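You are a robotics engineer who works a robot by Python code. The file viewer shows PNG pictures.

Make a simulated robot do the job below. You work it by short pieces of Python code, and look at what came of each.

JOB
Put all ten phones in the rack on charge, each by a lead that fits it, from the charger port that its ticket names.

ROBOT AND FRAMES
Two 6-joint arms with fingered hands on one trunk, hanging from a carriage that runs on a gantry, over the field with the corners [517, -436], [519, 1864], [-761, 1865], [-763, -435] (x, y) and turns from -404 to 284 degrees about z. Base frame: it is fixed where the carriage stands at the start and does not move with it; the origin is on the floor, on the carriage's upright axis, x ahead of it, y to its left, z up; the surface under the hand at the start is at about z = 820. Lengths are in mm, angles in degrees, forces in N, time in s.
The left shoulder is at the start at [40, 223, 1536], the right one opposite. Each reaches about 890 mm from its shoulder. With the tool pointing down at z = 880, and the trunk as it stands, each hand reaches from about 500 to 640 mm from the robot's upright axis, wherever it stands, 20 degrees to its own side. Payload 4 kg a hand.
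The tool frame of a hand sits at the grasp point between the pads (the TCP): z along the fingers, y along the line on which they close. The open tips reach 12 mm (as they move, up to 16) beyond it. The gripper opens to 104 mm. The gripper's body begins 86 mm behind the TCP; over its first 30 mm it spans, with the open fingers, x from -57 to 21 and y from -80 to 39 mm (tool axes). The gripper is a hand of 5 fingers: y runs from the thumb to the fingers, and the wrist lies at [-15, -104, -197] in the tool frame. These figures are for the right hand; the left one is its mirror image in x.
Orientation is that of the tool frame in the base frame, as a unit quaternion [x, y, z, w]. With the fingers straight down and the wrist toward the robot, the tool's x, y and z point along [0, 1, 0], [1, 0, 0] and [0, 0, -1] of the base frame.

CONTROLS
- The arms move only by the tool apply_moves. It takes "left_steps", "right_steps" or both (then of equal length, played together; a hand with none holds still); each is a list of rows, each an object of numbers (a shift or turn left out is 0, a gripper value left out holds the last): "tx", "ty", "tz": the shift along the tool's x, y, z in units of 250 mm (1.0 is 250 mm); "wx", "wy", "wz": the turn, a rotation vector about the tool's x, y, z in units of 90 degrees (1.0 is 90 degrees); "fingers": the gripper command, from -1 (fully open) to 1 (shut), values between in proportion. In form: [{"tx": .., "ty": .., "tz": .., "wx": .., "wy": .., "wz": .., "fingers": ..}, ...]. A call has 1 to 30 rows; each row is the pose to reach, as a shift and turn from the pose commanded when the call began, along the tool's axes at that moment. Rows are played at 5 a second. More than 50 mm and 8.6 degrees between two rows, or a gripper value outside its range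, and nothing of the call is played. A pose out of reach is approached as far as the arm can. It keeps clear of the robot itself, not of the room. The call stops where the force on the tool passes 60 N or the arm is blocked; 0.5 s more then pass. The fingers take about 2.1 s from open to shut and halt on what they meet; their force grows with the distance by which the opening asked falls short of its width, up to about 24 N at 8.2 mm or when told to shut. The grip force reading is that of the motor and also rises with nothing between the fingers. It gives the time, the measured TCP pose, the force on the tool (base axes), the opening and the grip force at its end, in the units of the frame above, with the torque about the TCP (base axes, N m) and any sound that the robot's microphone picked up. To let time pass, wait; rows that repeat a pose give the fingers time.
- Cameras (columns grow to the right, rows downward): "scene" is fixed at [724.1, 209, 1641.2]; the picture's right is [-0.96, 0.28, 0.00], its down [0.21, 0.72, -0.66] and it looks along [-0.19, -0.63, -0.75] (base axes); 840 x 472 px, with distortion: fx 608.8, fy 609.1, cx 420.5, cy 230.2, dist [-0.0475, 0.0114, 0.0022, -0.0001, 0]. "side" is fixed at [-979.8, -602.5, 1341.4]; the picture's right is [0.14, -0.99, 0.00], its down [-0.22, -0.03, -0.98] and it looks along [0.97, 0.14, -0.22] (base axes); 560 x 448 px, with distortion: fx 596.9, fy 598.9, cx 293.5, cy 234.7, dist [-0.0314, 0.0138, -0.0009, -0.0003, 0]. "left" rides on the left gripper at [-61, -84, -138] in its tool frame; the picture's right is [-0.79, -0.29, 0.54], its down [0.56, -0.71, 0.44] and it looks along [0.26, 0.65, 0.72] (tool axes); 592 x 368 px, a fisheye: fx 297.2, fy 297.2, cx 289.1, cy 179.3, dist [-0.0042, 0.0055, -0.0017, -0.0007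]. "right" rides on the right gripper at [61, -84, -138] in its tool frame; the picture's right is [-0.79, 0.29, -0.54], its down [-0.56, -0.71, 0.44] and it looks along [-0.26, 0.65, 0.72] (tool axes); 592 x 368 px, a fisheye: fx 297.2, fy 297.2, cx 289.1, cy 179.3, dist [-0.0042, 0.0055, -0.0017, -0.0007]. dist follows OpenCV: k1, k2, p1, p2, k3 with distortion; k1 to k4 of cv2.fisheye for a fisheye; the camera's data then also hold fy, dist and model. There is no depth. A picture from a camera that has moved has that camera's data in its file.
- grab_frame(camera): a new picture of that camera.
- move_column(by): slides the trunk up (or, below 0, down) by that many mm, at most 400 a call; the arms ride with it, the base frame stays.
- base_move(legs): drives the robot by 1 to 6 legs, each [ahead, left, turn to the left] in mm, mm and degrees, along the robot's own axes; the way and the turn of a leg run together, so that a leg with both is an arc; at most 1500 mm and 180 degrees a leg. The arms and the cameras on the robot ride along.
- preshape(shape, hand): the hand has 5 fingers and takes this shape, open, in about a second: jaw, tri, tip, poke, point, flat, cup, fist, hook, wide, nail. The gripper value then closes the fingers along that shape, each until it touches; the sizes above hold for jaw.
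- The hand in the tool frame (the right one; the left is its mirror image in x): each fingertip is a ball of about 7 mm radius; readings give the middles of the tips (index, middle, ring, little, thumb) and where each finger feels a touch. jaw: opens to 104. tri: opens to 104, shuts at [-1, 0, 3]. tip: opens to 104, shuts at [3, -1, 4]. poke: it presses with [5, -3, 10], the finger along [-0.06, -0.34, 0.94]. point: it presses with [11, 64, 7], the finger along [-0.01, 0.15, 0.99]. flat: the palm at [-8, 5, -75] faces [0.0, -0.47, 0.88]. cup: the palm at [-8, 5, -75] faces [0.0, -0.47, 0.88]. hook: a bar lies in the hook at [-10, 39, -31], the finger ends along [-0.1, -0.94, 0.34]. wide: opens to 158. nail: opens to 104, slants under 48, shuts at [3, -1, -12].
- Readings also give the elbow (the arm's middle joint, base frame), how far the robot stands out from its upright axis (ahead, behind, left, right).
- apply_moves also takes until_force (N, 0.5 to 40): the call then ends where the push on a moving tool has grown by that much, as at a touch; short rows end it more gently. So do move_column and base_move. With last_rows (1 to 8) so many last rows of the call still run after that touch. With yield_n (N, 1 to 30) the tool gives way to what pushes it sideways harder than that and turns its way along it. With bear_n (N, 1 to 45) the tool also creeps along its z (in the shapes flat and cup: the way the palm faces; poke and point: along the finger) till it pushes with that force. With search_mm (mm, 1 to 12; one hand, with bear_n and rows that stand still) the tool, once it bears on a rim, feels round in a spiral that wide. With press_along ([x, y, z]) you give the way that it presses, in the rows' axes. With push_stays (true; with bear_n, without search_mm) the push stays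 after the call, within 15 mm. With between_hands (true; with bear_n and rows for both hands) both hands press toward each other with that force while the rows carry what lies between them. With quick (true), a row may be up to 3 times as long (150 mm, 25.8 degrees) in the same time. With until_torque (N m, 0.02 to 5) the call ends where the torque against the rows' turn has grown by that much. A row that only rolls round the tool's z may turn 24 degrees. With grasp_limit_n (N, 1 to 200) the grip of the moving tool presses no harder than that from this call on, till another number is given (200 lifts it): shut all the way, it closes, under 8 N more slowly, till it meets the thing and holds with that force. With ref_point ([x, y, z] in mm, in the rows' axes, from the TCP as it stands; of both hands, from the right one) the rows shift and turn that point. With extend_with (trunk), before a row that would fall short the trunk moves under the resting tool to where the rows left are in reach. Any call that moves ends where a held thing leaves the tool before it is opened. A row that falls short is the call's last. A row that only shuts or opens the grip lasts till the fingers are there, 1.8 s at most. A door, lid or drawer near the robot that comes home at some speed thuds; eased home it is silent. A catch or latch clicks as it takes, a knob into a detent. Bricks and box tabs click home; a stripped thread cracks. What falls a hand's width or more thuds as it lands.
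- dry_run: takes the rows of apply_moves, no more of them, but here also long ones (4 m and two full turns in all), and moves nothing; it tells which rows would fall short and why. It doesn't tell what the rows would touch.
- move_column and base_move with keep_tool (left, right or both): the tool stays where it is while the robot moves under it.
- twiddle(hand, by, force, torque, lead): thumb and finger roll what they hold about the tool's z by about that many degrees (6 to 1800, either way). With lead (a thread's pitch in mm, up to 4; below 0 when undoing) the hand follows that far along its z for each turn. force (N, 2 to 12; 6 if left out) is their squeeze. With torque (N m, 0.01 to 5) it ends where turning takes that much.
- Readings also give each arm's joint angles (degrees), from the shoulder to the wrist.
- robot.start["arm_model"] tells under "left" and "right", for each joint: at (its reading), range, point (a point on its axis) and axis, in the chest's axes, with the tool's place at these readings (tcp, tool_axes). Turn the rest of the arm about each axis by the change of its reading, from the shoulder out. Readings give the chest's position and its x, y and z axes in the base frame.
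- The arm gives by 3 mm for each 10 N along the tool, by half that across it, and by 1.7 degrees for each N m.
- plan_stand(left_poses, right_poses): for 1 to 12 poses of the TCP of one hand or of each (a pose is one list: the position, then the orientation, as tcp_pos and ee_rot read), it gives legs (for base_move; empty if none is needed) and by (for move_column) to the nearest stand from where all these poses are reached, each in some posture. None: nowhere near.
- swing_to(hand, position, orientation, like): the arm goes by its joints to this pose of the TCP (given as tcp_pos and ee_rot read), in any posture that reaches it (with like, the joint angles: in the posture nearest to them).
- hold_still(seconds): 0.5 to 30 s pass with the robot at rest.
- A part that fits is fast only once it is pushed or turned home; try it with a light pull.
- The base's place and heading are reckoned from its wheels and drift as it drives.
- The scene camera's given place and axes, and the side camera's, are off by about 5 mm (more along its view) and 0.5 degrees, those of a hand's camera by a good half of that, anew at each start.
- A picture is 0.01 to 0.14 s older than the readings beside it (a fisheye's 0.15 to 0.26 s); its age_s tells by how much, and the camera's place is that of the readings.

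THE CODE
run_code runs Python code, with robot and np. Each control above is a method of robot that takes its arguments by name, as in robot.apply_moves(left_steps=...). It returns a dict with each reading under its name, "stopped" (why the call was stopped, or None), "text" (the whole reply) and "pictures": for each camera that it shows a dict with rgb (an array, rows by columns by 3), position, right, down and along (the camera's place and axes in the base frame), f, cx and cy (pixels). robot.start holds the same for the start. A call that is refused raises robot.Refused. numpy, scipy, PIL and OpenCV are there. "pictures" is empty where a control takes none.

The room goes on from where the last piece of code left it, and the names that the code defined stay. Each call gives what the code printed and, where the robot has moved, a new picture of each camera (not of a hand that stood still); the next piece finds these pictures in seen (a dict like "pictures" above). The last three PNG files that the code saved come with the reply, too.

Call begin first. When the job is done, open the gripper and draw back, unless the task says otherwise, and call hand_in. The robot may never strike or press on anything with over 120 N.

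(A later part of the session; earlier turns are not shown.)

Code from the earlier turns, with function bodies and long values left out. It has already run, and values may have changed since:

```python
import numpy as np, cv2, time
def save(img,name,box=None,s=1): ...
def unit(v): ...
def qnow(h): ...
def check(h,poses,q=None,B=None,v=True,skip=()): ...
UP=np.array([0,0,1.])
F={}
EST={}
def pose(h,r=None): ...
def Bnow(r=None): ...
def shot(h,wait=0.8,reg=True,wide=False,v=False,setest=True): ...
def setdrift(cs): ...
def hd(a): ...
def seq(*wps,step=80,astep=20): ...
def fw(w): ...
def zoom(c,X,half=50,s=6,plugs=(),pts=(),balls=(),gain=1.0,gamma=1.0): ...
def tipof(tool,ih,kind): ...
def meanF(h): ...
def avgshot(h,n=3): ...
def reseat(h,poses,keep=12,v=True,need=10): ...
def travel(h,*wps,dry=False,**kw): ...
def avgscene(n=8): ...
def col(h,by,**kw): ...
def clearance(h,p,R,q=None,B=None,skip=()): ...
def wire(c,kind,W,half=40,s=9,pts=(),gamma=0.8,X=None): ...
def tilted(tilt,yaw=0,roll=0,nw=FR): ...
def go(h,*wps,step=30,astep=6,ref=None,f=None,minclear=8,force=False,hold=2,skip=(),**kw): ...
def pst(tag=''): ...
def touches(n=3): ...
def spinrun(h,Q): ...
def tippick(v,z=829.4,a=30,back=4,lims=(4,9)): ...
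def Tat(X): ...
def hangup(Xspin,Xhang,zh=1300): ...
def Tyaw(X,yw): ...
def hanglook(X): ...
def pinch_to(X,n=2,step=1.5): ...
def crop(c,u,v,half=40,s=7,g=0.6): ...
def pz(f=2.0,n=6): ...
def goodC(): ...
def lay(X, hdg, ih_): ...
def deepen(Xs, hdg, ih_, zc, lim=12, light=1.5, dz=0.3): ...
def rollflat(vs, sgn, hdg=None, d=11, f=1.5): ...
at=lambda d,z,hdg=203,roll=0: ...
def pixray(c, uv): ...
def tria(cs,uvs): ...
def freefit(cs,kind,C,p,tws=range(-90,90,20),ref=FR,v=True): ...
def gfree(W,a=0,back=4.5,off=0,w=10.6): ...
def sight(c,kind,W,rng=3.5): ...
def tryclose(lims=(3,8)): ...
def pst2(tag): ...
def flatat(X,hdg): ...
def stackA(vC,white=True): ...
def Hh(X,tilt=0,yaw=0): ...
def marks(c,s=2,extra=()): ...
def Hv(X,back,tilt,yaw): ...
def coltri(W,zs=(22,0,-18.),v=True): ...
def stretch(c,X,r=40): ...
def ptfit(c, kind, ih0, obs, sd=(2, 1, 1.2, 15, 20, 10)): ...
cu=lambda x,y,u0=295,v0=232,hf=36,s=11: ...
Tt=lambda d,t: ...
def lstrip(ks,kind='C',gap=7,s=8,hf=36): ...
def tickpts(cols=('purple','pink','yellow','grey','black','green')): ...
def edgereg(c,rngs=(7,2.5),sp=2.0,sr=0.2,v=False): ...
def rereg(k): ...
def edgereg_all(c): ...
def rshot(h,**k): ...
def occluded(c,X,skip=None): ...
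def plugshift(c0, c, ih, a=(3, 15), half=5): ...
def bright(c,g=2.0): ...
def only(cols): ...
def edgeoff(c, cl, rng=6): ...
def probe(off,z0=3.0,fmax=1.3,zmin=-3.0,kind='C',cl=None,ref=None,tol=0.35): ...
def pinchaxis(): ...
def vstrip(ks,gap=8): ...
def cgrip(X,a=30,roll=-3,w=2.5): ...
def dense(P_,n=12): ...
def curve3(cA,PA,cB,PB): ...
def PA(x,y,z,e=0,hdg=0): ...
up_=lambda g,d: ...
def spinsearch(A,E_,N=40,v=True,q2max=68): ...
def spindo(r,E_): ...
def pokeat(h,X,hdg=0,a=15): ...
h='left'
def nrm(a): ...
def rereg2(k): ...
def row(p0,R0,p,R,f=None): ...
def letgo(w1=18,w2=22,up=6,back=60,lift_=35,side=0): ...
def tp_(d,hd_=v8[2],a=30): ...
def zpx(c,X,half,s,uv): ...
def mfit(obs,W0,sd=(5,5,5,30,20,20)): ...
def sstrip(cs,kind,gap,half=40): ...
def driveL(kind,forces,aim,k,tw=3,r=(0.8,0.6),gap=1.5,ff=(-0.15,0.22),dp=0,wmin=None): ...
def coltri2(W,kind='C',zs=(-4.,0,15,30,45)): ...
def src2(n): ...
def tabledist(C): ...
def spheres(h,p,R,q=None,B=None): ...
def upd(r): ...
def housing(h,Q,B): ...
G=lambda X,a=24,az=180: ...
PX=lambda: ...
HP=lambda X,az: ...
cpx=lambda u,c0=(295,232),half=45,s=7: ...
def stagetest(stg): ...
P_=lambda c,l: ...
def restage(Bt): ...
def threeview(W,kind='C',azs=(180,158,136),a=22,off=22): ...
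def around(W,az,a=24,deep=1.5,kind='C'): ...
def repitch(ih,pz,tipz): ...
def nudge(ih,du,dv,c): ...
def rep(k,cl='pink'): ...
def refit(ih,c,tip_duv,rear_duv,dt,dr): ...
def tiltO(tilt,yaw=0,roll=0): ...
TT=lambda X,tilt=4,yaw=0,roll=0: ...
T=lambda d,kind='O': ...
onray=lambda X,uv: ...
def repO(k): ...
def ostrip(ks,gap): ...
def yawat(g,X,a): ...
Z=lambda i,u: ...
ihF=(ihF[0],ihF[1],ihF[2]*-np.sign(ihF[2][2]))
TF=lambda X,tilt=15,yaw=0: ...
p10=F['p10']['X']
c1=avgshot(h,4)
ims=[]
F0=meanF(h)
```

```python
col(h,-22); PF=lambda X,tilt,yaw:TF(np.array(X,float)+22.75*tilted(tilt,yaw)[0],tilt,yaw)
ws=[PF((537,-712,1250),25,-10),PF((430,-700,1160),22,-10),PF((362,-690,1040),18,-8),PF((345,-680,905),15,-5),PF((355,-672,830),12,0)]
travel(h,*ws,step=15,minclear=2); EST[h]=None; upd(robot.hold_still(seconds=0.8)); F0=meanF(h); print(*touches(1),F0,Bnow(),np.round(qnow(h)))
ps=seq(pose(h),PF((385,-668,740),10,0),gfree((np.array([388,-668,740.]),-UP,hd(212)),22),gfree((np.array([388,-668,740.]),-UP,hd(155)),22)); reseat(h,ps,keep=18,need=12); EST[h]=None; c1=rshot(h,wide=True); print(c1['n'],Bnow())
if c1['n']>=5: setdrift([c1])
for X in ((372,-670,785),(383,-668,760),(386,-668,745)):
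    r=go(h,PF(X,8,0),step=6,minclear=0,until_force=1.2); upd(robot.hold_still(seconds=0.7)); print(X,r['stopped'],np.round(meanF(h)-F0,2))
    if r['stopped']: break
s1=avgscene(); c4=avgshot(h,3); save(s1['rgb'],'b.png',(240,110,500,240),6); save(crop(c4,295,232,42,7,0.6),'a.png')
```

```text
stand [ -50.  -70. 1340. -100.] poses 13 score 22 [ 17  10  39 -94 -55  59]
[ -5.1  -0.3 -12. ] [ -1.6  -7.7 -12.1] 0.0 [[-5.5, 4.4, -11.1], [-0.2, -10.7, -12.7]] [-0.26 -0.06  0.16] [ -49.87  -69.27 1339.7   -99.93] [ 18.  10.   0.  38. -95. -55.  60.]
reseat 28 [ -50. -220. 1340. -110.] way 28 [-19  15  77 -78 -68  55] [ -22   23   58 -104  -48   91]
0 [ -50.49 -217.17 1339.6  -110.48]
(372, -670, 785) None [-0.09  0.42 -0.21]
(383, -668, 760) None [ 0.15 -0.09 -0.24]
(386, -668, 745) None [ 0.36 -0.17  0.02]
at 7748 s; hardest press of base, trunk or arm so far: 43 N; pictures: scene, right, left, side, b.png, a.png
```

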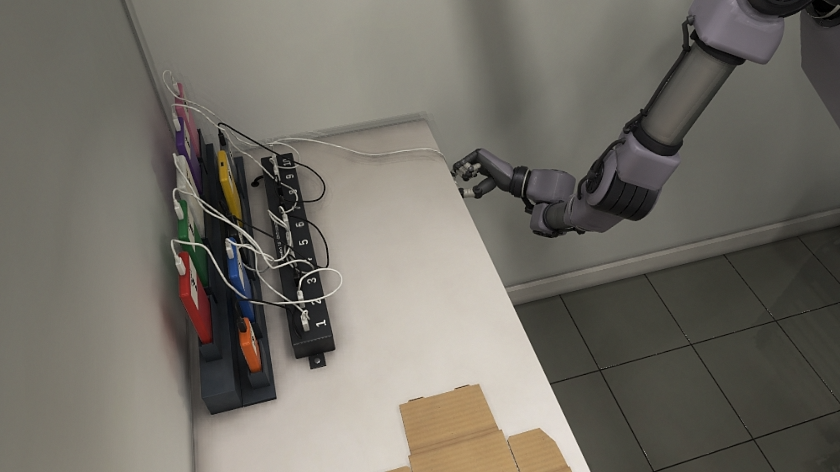

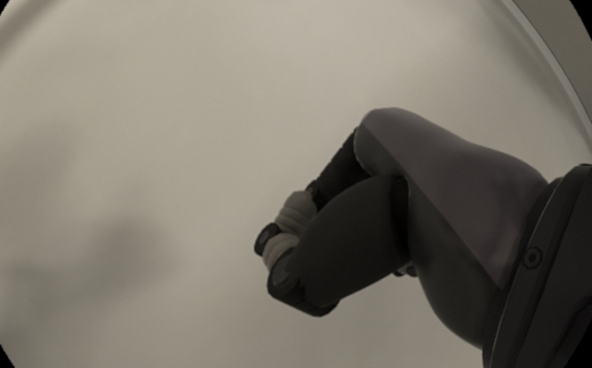

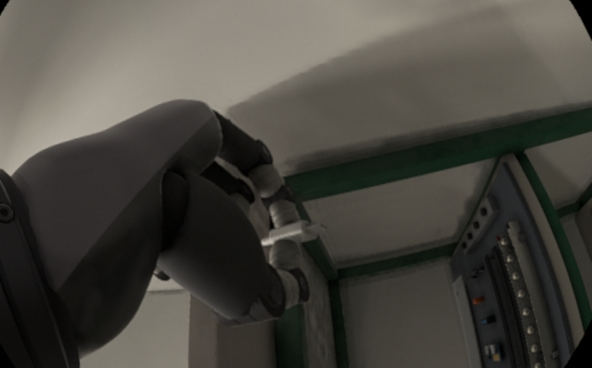

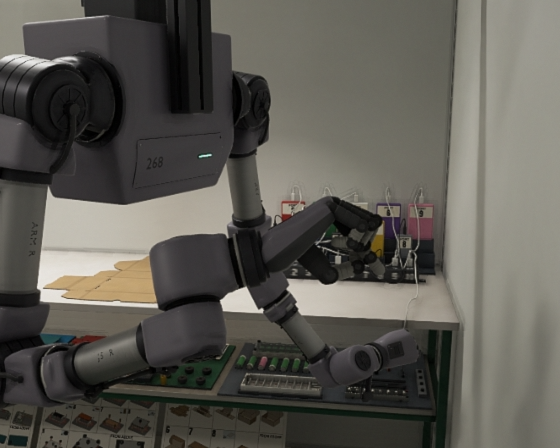

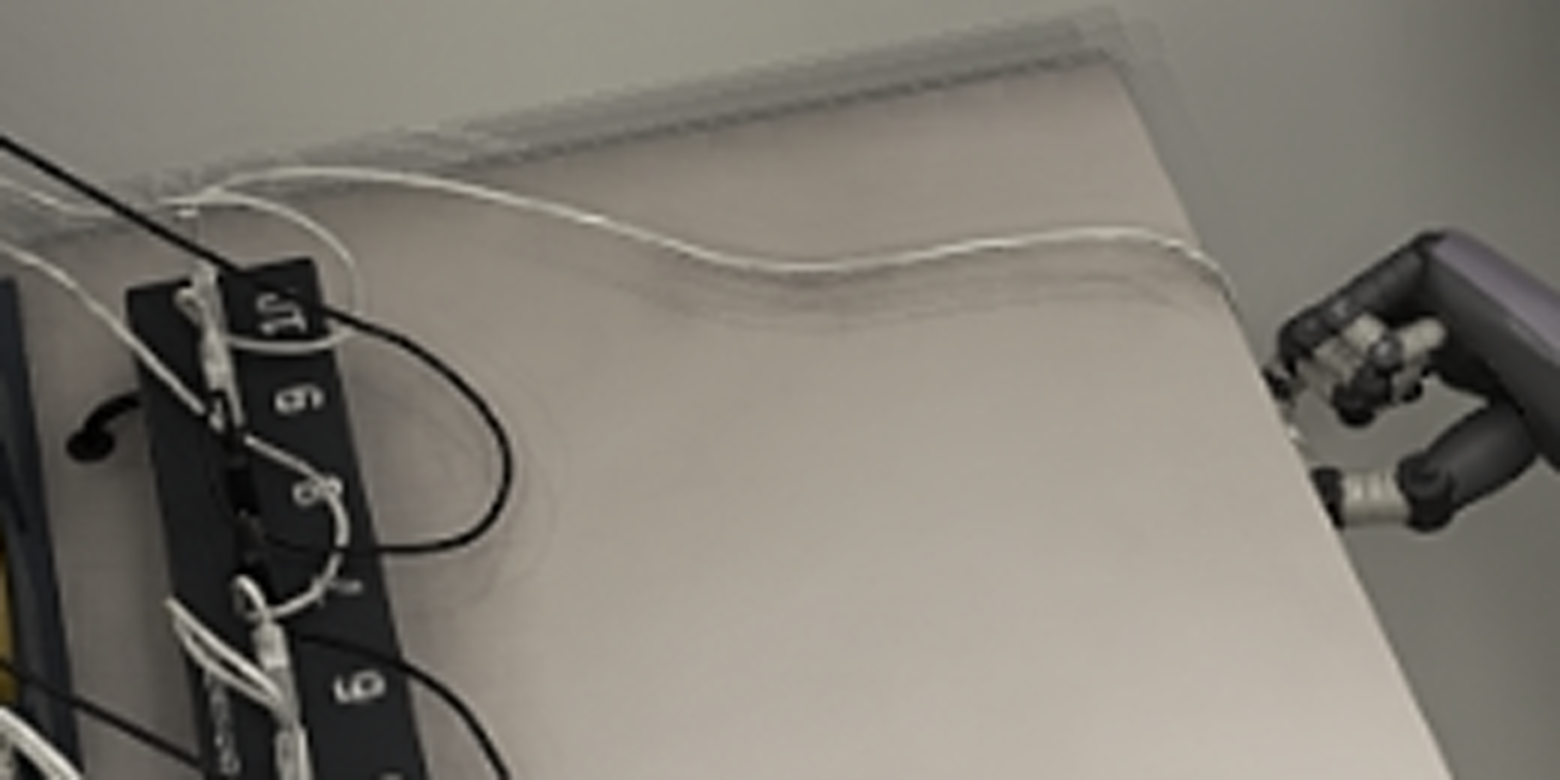

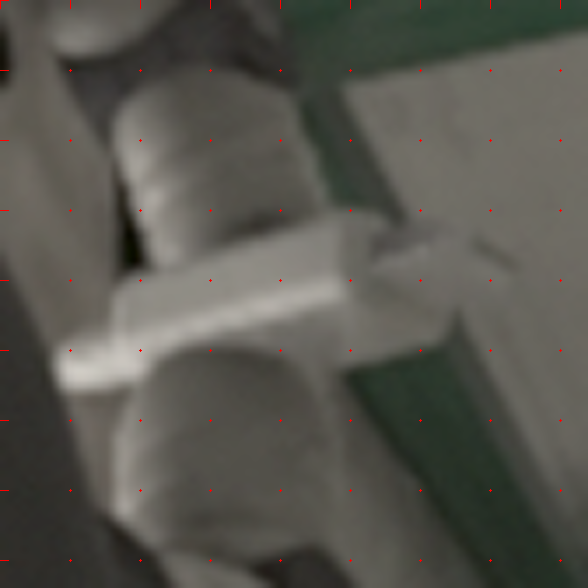

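```python
go(h,PF((387,-668,737),8,0),step=4,minclear=0,until_force=1.2)
upd(robot.apply_moves(left_steps=[{'fingers':fw(w_)} for w_ in (6,10,14,18,24,28,28)])); EST[h]=None; upd(robot.hold_still(seconds=2.5)); c5=avgshot(h,4); print(*touches(1))
p2,R2=pose(h); go(h,(p2-30*R2[:,2],R2),step=5,minclear=0); X1=np.array([390,-672,733.]); cs=[]
for az in (200,160):
    go(h,gfree((X1,-UP,hd(az)),22,off=30),step=8,astep=4,minclear=0); upd(robot.hold_still(seconds=1.0)); cs.append(avgshot(h,4))
save(np.hstack([zoom(k,X1,60,5,pts=[X1],gamma=0.6) for k in [c5]+cs]),'a.png')
```

```text
None None 28.0 [[-8.4, 20.1, -12.0], [-0.4, -22.1, -13.6]]
at 7766 s; hardest press of base, trunk or arm so far: 43 N; pictures: scene, left, side, a.png
```

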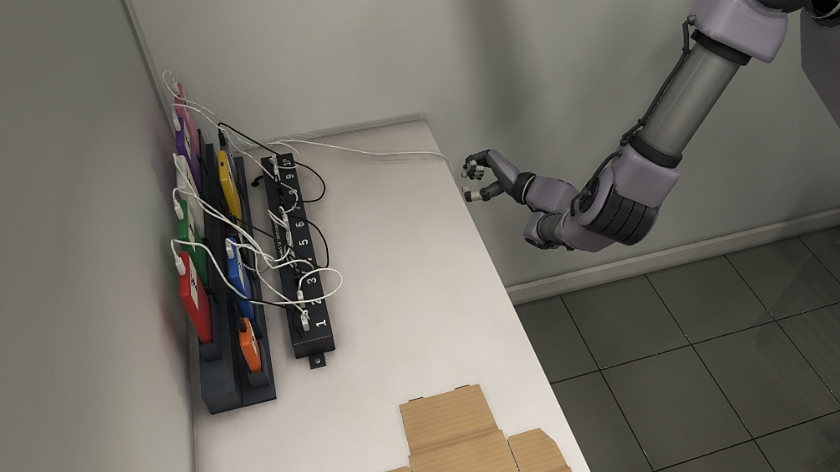

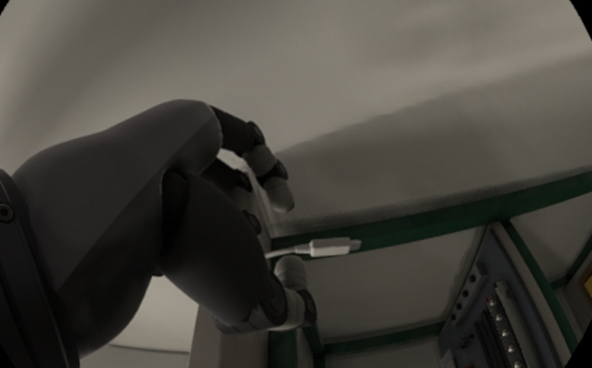

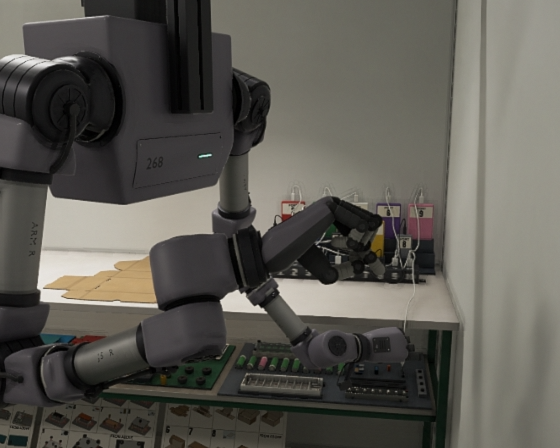

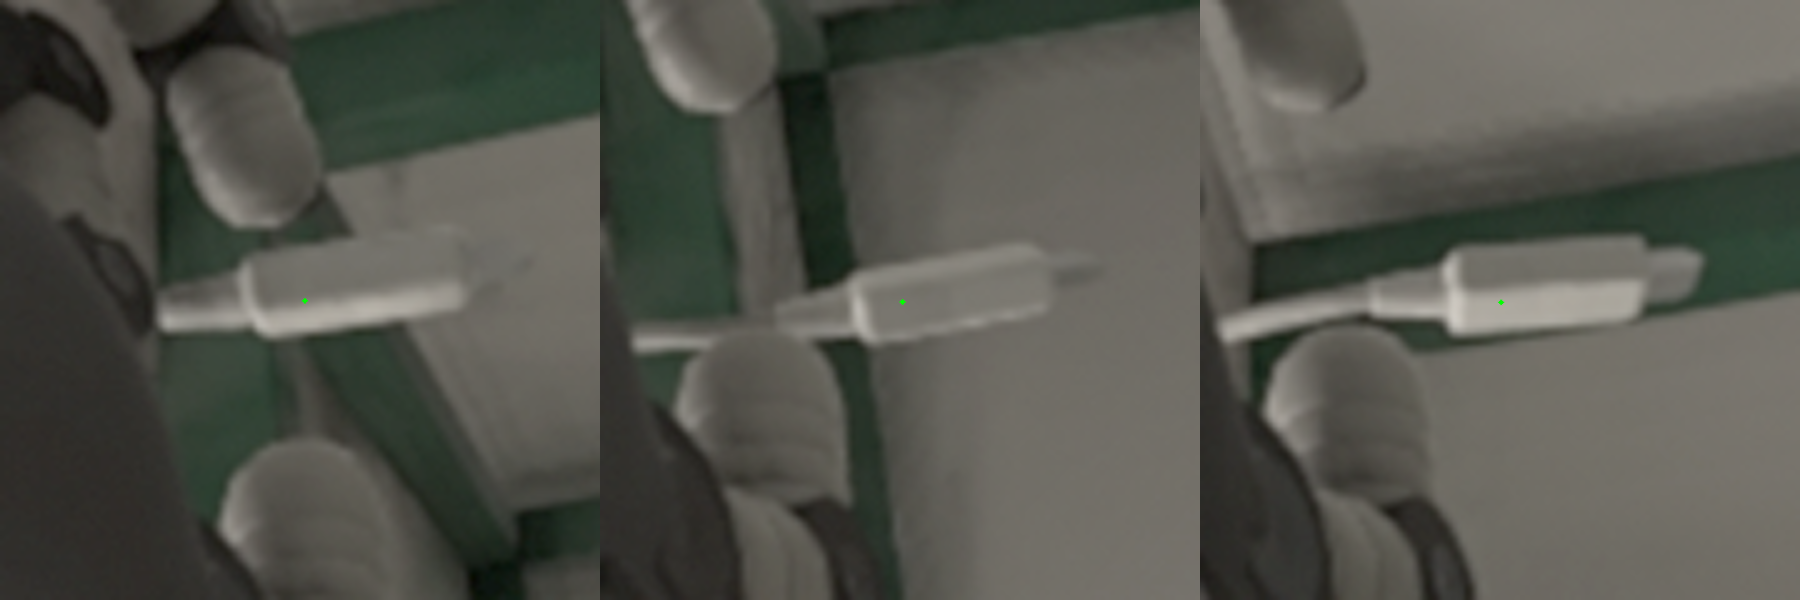

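```python
Z=lambda i,u:zpx(cs[i],X1,60,5,u)
Xr,e1=tria(cs,[Z(0,(260,308)),Z(1,(252,293))]); Xf,e2=tria(cs,[Z(0,(447,276)),Z(1,(443,278))]); print(Xr,e1,Xf,e2)
W1=freefit(cs,'C',(Xr+Xf)/2,unit(Xf-Xr),tws=(-10,0,10),ref=hd(84)); print(W1,np.degrees(np.arctan2(W1[2][1],W1[2][0]))%360)
upd(robot.apply_moves(left_steps=[{'fingers':fw(24)}]*3)); EST[h]=None; go(h,gfree((W1[0],W1[1],hd(176)),14,off=28),step=8,astep=4,minclear=0)
c2,c3,W3,u_,ug=around(W1,176,a=14,deep=0.0); c4,t=tryclose(lims=(2.5,6)); assert t[0] is not None and t[1] is not None
p_,R_=pose(h); upd(robot.hold_still(seconds=0.7)); F0=meanF(h); Xp=W3[0].copy()
for dy,dz,a in ((45,6,-5),(90,13,-12),(125,21,-18),(150,28,-20)):
    g=yawat((p_+[-4,dy,dz],R_),Xp+[-4,dy,dz],a); r=go(h,g,step=7,astep=3,minclear=0,until_force=1.3); upd(robot.hold_still(seconds=0.7)); dF=meanF(h)-F0; print(dy,r['stopped'],np.round(dF,2),*touches(1))
    if r['stopped'] or dF[2]>0.8: break
s1=avgscene(); c5=avgshot(h,3); save(s1['rgb'],'b.png',(240,110,520,250),6); save(np.hstack([crop(k,295,232,42,7,0.6) for k in (c3,c4,c5)]),'a.png')
```

```text
[ 386.95 -671.99  738.22] [[-0.5, 0.1], [0.5, -0.1]] [ 390.12 -672.18  715.38] [[-0.3, 0.0], [0.3, -0.1]]
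[(0.286, [-1.0, 0.3, 0.0, 8.5, 0.7, -0.5]), (0.286, [-0.9, 0.3, 0.0, 8.9, 0.8, -1.3]), (0.286, [-0.9, 0.3, 0.0, 8.8, 0.8, -1.0])]
(array([ 388.15, -672.01,  727.72]), array([ 0.14, -0.02, -0.99]), array([0.25, 0.97, 0.01])) 75.52584973033903
slab 42 18
[ -7.9   -2.06 -11.46] [ 388.08 -672.52  727.26] [-0.6  -0.62 17.37]
now [ -8.88  -1.21 -12.86] [292.49 231.48] [-1.15  0.21] [291.94 232.54] None []
[ -4.3   0.8 -11.9] [ -1.7  -6.  -12.6] 2.0 [[-5.8, 5.0, -11.9], [-0.2, -10.7, -13.5]]
45 None [ 0.21 -0.43  0.46] [ -5.1   1.1 -12.3] [ -2.5  -5.8 -12.8] 2.1 [[-5.8, 5.0, -11.9], [0.7, -11.8, -13.3]]
90 None [0.23 0.31 0.17] [ -4.    1.4 -11.6] [ -2.4  -6.2 -13.1] 1.9 [[-5.8, 5.0, -11.9], [0.7, -11.8, -13.3]]
125 None [ 0.33 -0.5   0.33] [ -4.2   0.9 -11.9] [ -1.6  -6.4 -12.6] 1.9 [[-5.8, 5.0, -11.9], [0.7, -11.8, -13.3]]
150 None [ 0.41 -0.17  0.81] [ -4.6   1.4 -11.9] [ -2.3  -6.4 -12.9] 1.9 [[-5.8, 5.0, -11.9], [0.7, -11.8, -13.3]]
at 7797 s; hardest press of base, trunk or arm so far: 43 N; pictures: scene, left, side, b.png, a.png
```

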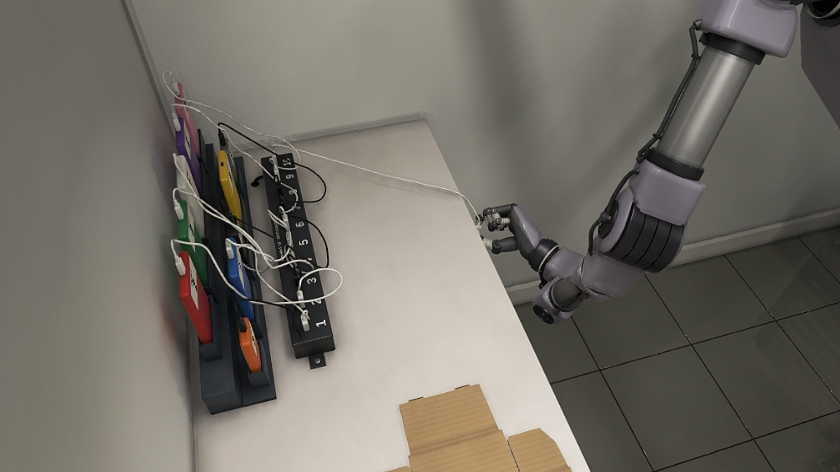

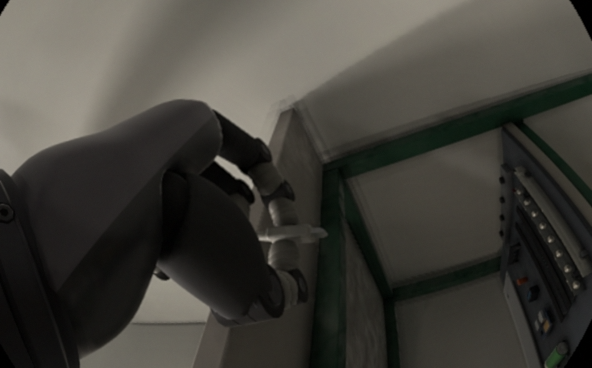

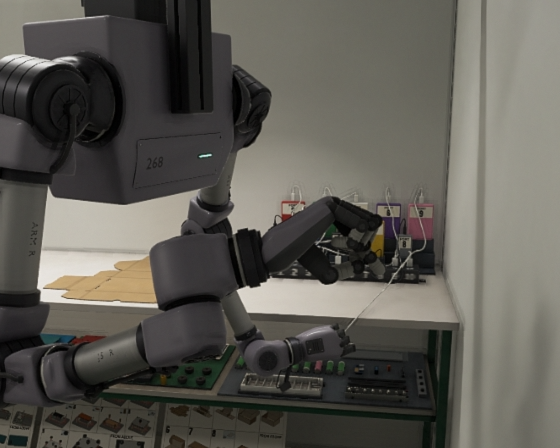

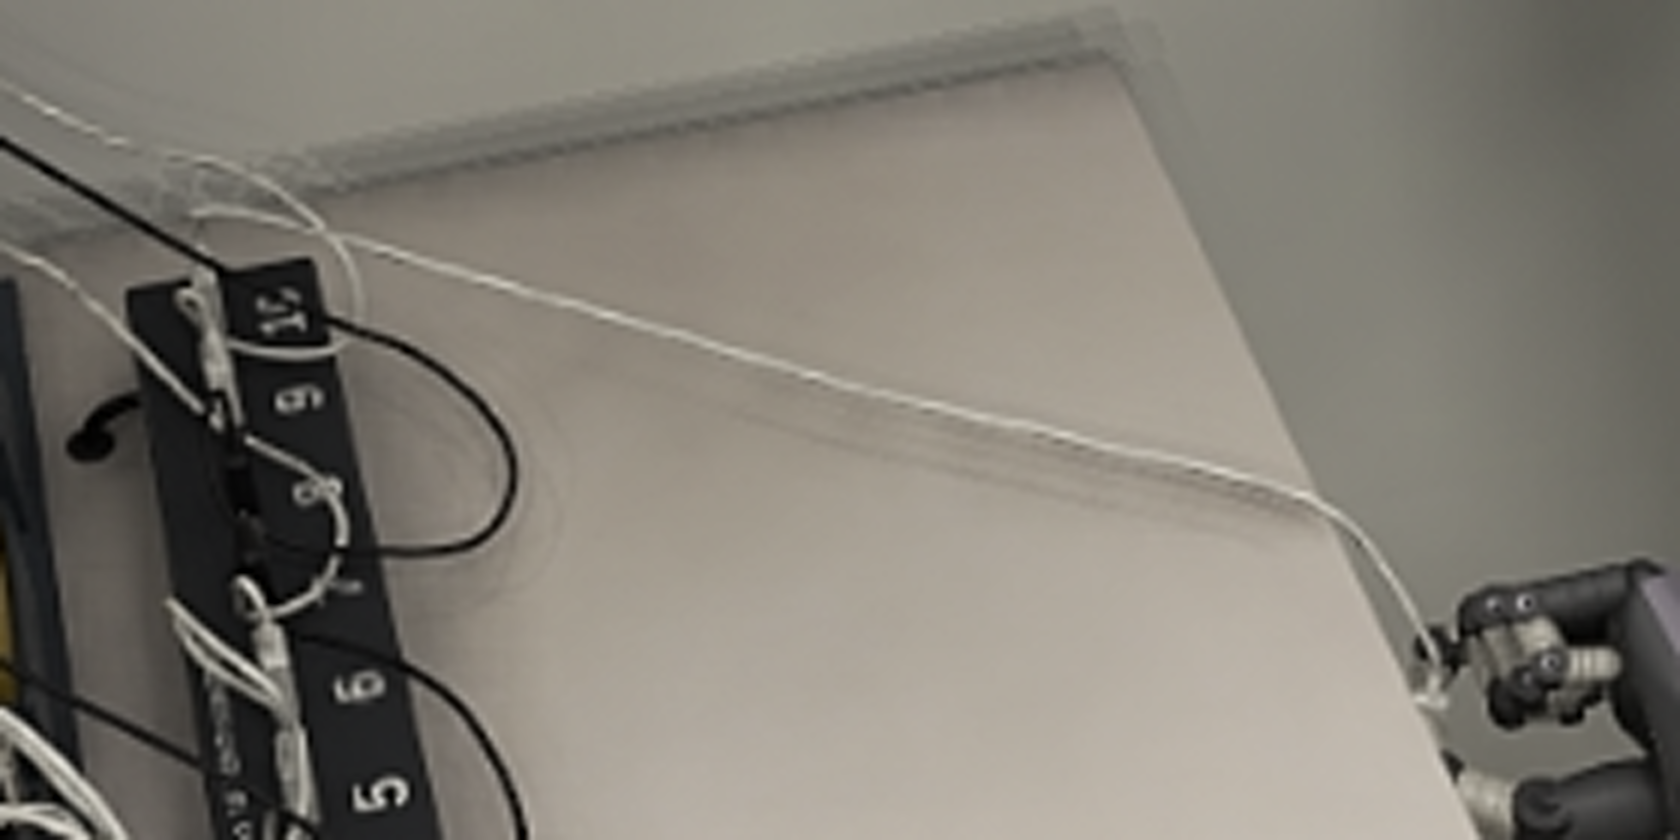

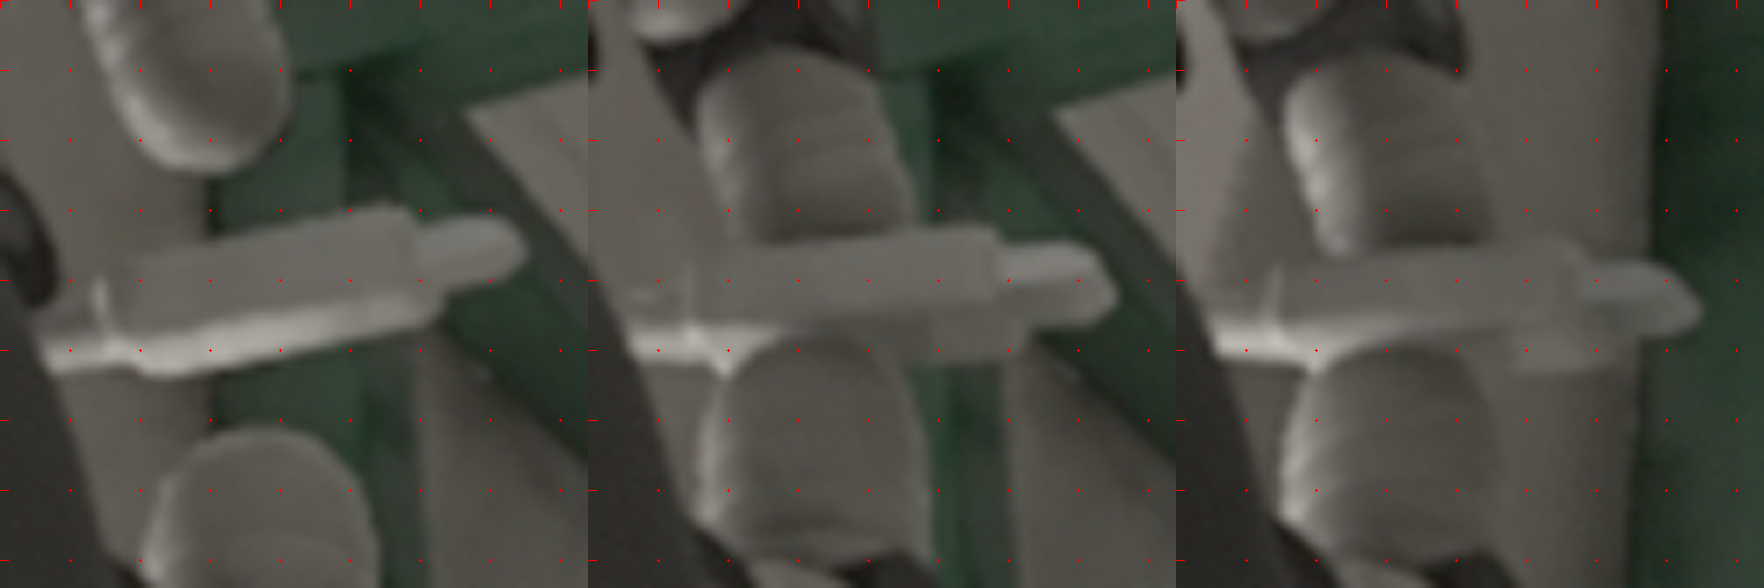

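```python
p2,R2=pose(h); m=np.mean(c5['tips'],0); print(m)
for d_ in ((-6,0,30),(-12,5,65),(-6,0,35),(-1,-6,8)):
    r=go(h,(p2+d_,R2),step=6,minclear=0,until_force=1.3); upd(robot.hold_still(seconds=0.6)); print(d_,r['stopped'],np.round(meanF(h)-F0,2))
    if r['stopped']: break
s1=avgscene(); upd(robot.apply_moves(left_steps=[{'fingers':fw(w_)} for w_ in (6,10,14,18,24,28,28)])); EST[h]=None; upd(robot.hold_still(seconds=2.5)); c5=avgshot(h,4); print(*touches(1)); X1=np.mean(c5['tips'],0)+[3,-8,-8]
p2,R2=pose(h); go(h,(p2-32*R2[:,2],R2),step=5,minclear=0); cs=[]
for az in (170,210):
    go(h,gfree((X1,-UP,hd(az)),18,off=34),step=8,astep=4,minclear=0); upd(robot.hold_still(seconds=1.0)); cs.append(avgshot(h,4))
save(np.hstack([zoom(k,X1,60,5,pts=[X1],gamma=0.6) for k in [c5]+cs]),'a.png'); print(X1)
```

```text
[ 387.22 -520.17  758.54]
(-6, 0, 30) None [-0.02  0.03  0.26]
(-12, 5, 65) None [ 0.45 -0.22 -0.07]
(-6, 0, 35) None [ 0.1   0.01 -0.12]
(-1, -6, 8) None [ 0.66 -0.17  0.  ]
None None 27.2 [[-8.3, 20.0, -11.9], [-0.3, -21.3, -13.0]]
[ 388.11 -537.65  757.89]
at 7823 s; hardest press of base, trunk or arm so far: 43 N; pictures: scene, left, side, a.png
```

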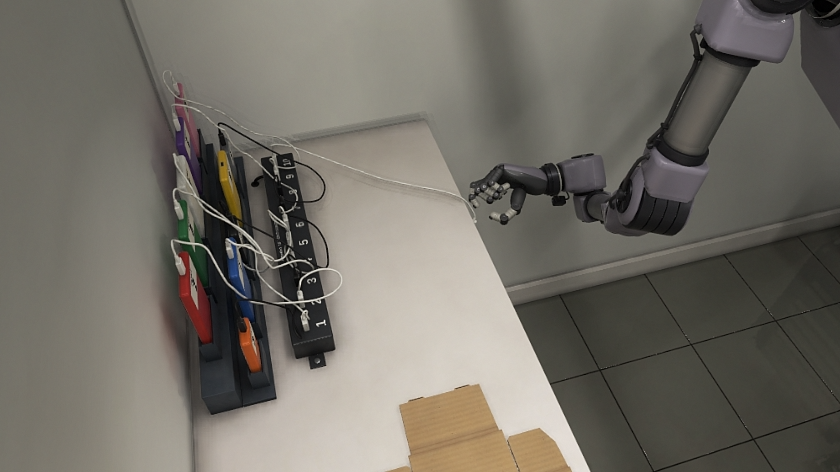

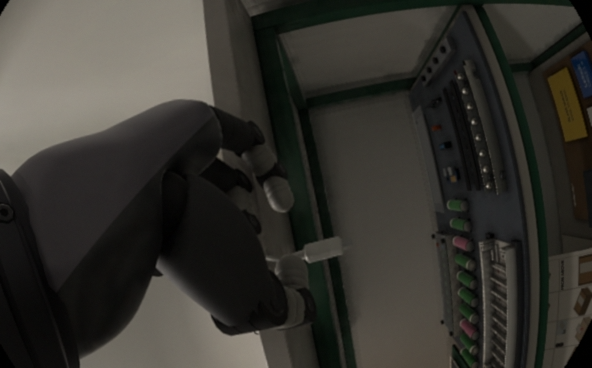

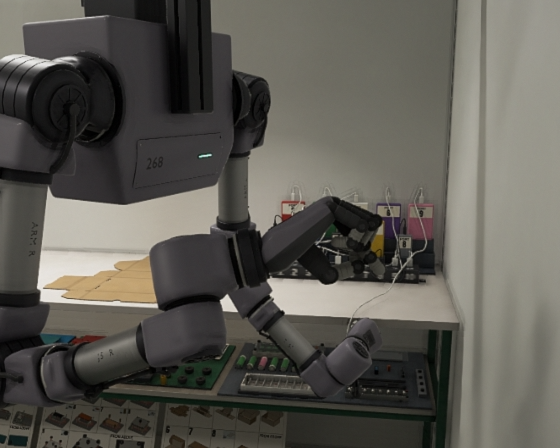

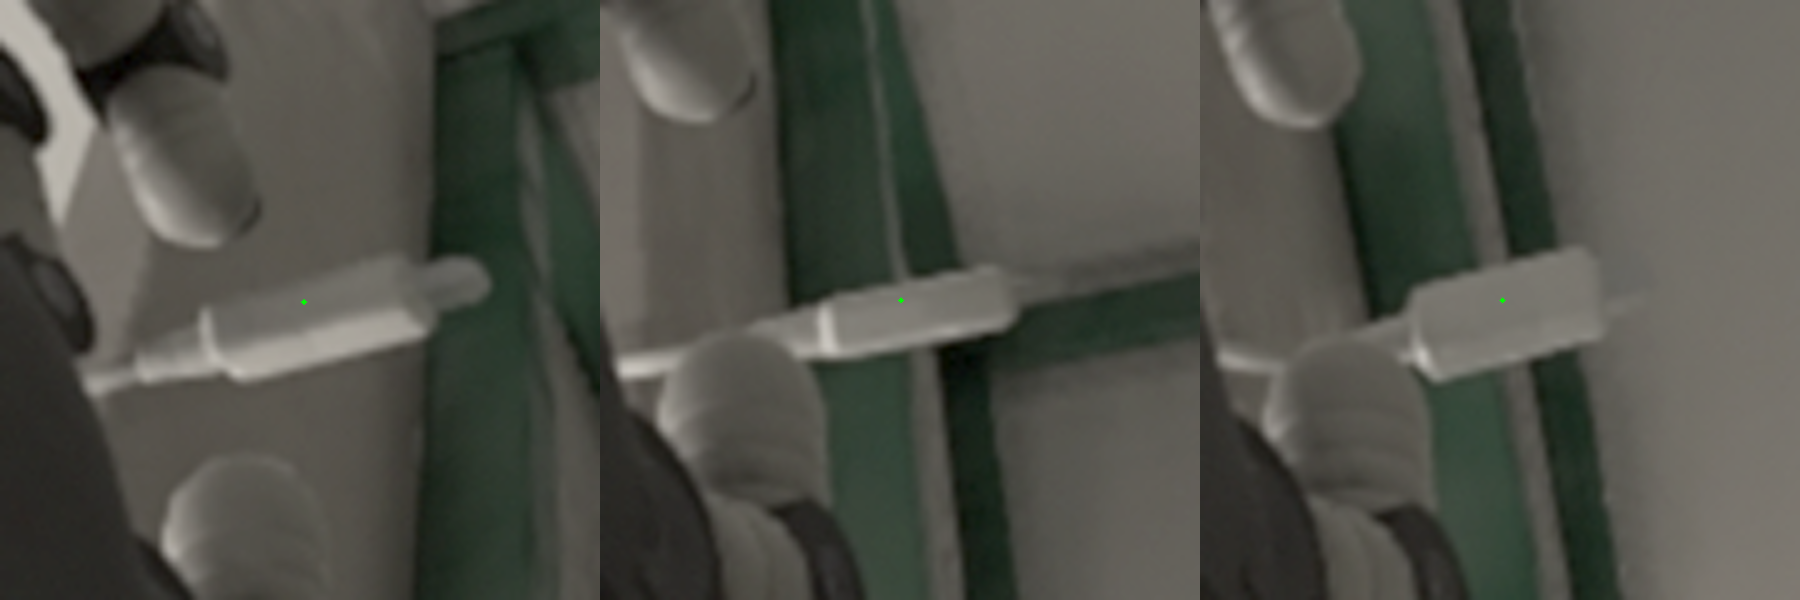

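```python
Z=lambda i,u:zpx(cs[i],X1,60,5,u)
Xr,e1=tria(cs,[Z(0,(226,331)),Z(1,(220,334))]); Xf,e2=tria(cs,[Z(0,(412,293)),Z(1,(400,292))]); print(Xr,e1,Xf,e2)
W1=freefit(cs,'C',(Xr+Xf)/2,unit(Xf-Xr),tws=(-10,0,10),ref=hd(239)); print(W1,np.degrees(np.arctan2(W1[2][1],W1[2][0]))%360)
save(np.hstack([wire(k,'C',W1,38,8,gamma=0.65) for k in cs]),'a.png')
for az in (225,232,238):
    for a in (-10,0,10,20):
        g=gfree((W1[0],W1[1],hd(az)),a,off=-1); o=check(h,seq(pose(h),g,step=20,astep=8),v=False); C_,r_=spheres(h,*g,o['q'],Bnow()); d_=tabledist(C_)-r_; j=d_.argmin(); print(az,a,o['bad'],o['margin'],np.round(o['q']),round(d_.min()),j,np.round(C_[j]),r_[j],clearance(h,*g)[:3])
```

```text
[ 388.24 -535.23  768.05] [[-1.0, 0.1], [1.0, -0.2]] [ 388.88 -536.23  745.19] [[-1.3, 0.2], [1.2, -0.2]]
[(0.267, [-0.4, 0.0, 0.1, 13.0, 0.8, 3.5]), (0.265, [-0.4, -0.1, 0.1, 14.0, -0.4, -0.3]), (0.248, [-0.2, -1.8, -0.1, -13.4, -0.2, 3.7])]
(array([ 388.49, -535.84,  757.06]), array([ 0.09, -0.07, -0.99]), array([-0.69, -0.72, -0.01])) 226.07415431801545
225 -10 (4, 41) 0 [  28.    9.    0.    2.  -67. -103.   96.] 18 17 [ 388. -574.  782.] 9.5 (4.0, 'table', 7)
225 0 None 5 [  12.    9.    0.    7.  -65. -104.   85.] 14 17 [ 390. -571.  786.] 9.5 (3.8, 'table', 7)
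225 10 None 11 [  -1.   10.    0.   36.  -63. -104.   77.] 10 17 [ 393. -568.  790.] 9.5 (3.4, 'table', 7)
225 20 None 13 [  -7.   10.    0.   51.  -59. -102.   76.] 7 17 [ 396. -564.  793.] 9.5 (2.7, 'table', 7)
232 -10 (4, 82) 0 [  32.   10.    0.    2.  -61. -103.   94.] 13 17 [ 393. -573.  782.] 9.5 (0.3, 'table', 6)
232 0 (4, 56) 0 [  21.   10.    0.    2.  -59. -102.   90.] 10 17 [ 395. -570.  787.] 9.5 (0.3, 'table', 6)
232 10 None 9 [   4.   10.    0.   31.  -57. -106.   78.] 6 17 [ 397. -567.  790.] 9.5 (-0.1, 'table', 6)
232 20 None 10 [  -4.   11.    0.   48.  -53. -105.   77.] 3 17 [ 400. -563.  793.] 9.5 (-1.2, 'table', 6)
238 -10 (5, 126) 0 [  34.   11.    0.    2.  -56. -102.   93.] 10 17 [ 397. -573.  783.] 9.5 (-4.8, 'table', 6)
238 0 (5, 72) 0 [  24.   11.    0.    2.  -54. -102.   89.] 6 17 [ 399. -569.  787.] 9.5 (-4.6, 'table', 6)
238 10 None 7 [   8.   11.    0.   26.  -51. -108.   80.] 3 17 [ 400. -566.  790.] 9.5 (-5.0, 'table', 6)
238 20 None 7 [  -1.   12.    0.   45.  -48. -108.   79.] 0 17 [ 403. -561.  793.] 9.5 (-5.8, 'table', 6)
at 7823 s; hardest press of base, trunk or arm so far: 43 N; pictures: a.png
```

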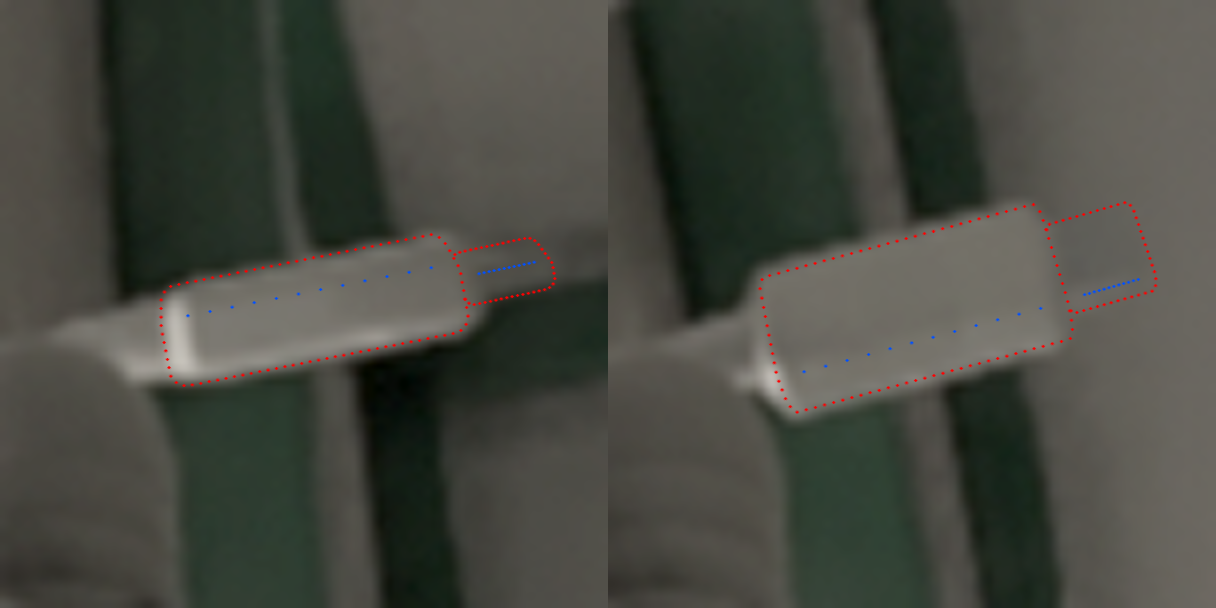

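```python
upd(robot.apply_moves(left_steps=[{'fingers':fw(22)}]*3)); EST[h]=None; n_=hd(234); W1=(W1[0],unit([0.05,-0.05,-1]),n_)
ps=seq(pose(h),gfree((W1[0],W1[1],hd(185)),17,off=26),gfree((W1[0],W1[1],hd(228)),17,off=22),gfree((W1[0],W1[1],hd(228)),17,off=-2)); reseat(h,ps,keep=20,need=12); EST[h]=None; print(Bnow(),np.round(qnow(h)))
cs=[]
for az in (180,204,228):
    go(h,gfree((W1[0],W1[1],hd(az)),17,off=30),gfree((W1[0],W1[1],hd(az)),17,off=20),step=8,astep=4,minclear=-3); upd(robot.hold_still(seconds=1.0)); cs.append(avgshot(h,5))
W=(W1[0],W1[1],unit(n_-W1[1]*(W1[1]@n_)))
for it in range(3):
    uv=[sight(c,'C',W) for c in cs]; X1,e1=tria(cs,[u_[0] for u_ in uv]); W=(X1,W[1],W[2]); print(np.round(X1,1),e1,[round(float(u_[1]),2) for u_ in uv])
save(np.hstack([wire(k,'C',W,38,8,gamma=0.65) for k in cs]),'a.png')
```

```text
reseat 18 [ -50. -220. 1390. -110.] way 22 [ -7   6  44 -71 -89  75] [  7   9  20 -57 -94  88]
[ -50.49 -218.27 1390.6  -110.01] [ -6.   6.   0.  44. -70. -89.  75.]
[ 389.6 -537.2  757. ] [[1.1, 0.5], [1.2, -1.5], [-2.2, 1.2]] [0.28, 0.28, 0.25]
[ 389.6 -537.2  757. ] [[1.1, 0.5], [1.2, -1.5], [-2.2, 1.3]] [0.28, 0.27, 0.25]
[ 389.6 -537.2  757.1] [[1.2, 0.5], [1.1, -1.5], [-2.3, 1.3]] [0.28, 0.27, 0.25]
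at 7839 s; hardest press of base, trunk or arm so far: 43 N; pictures: scene, right, left, side, a.png
```

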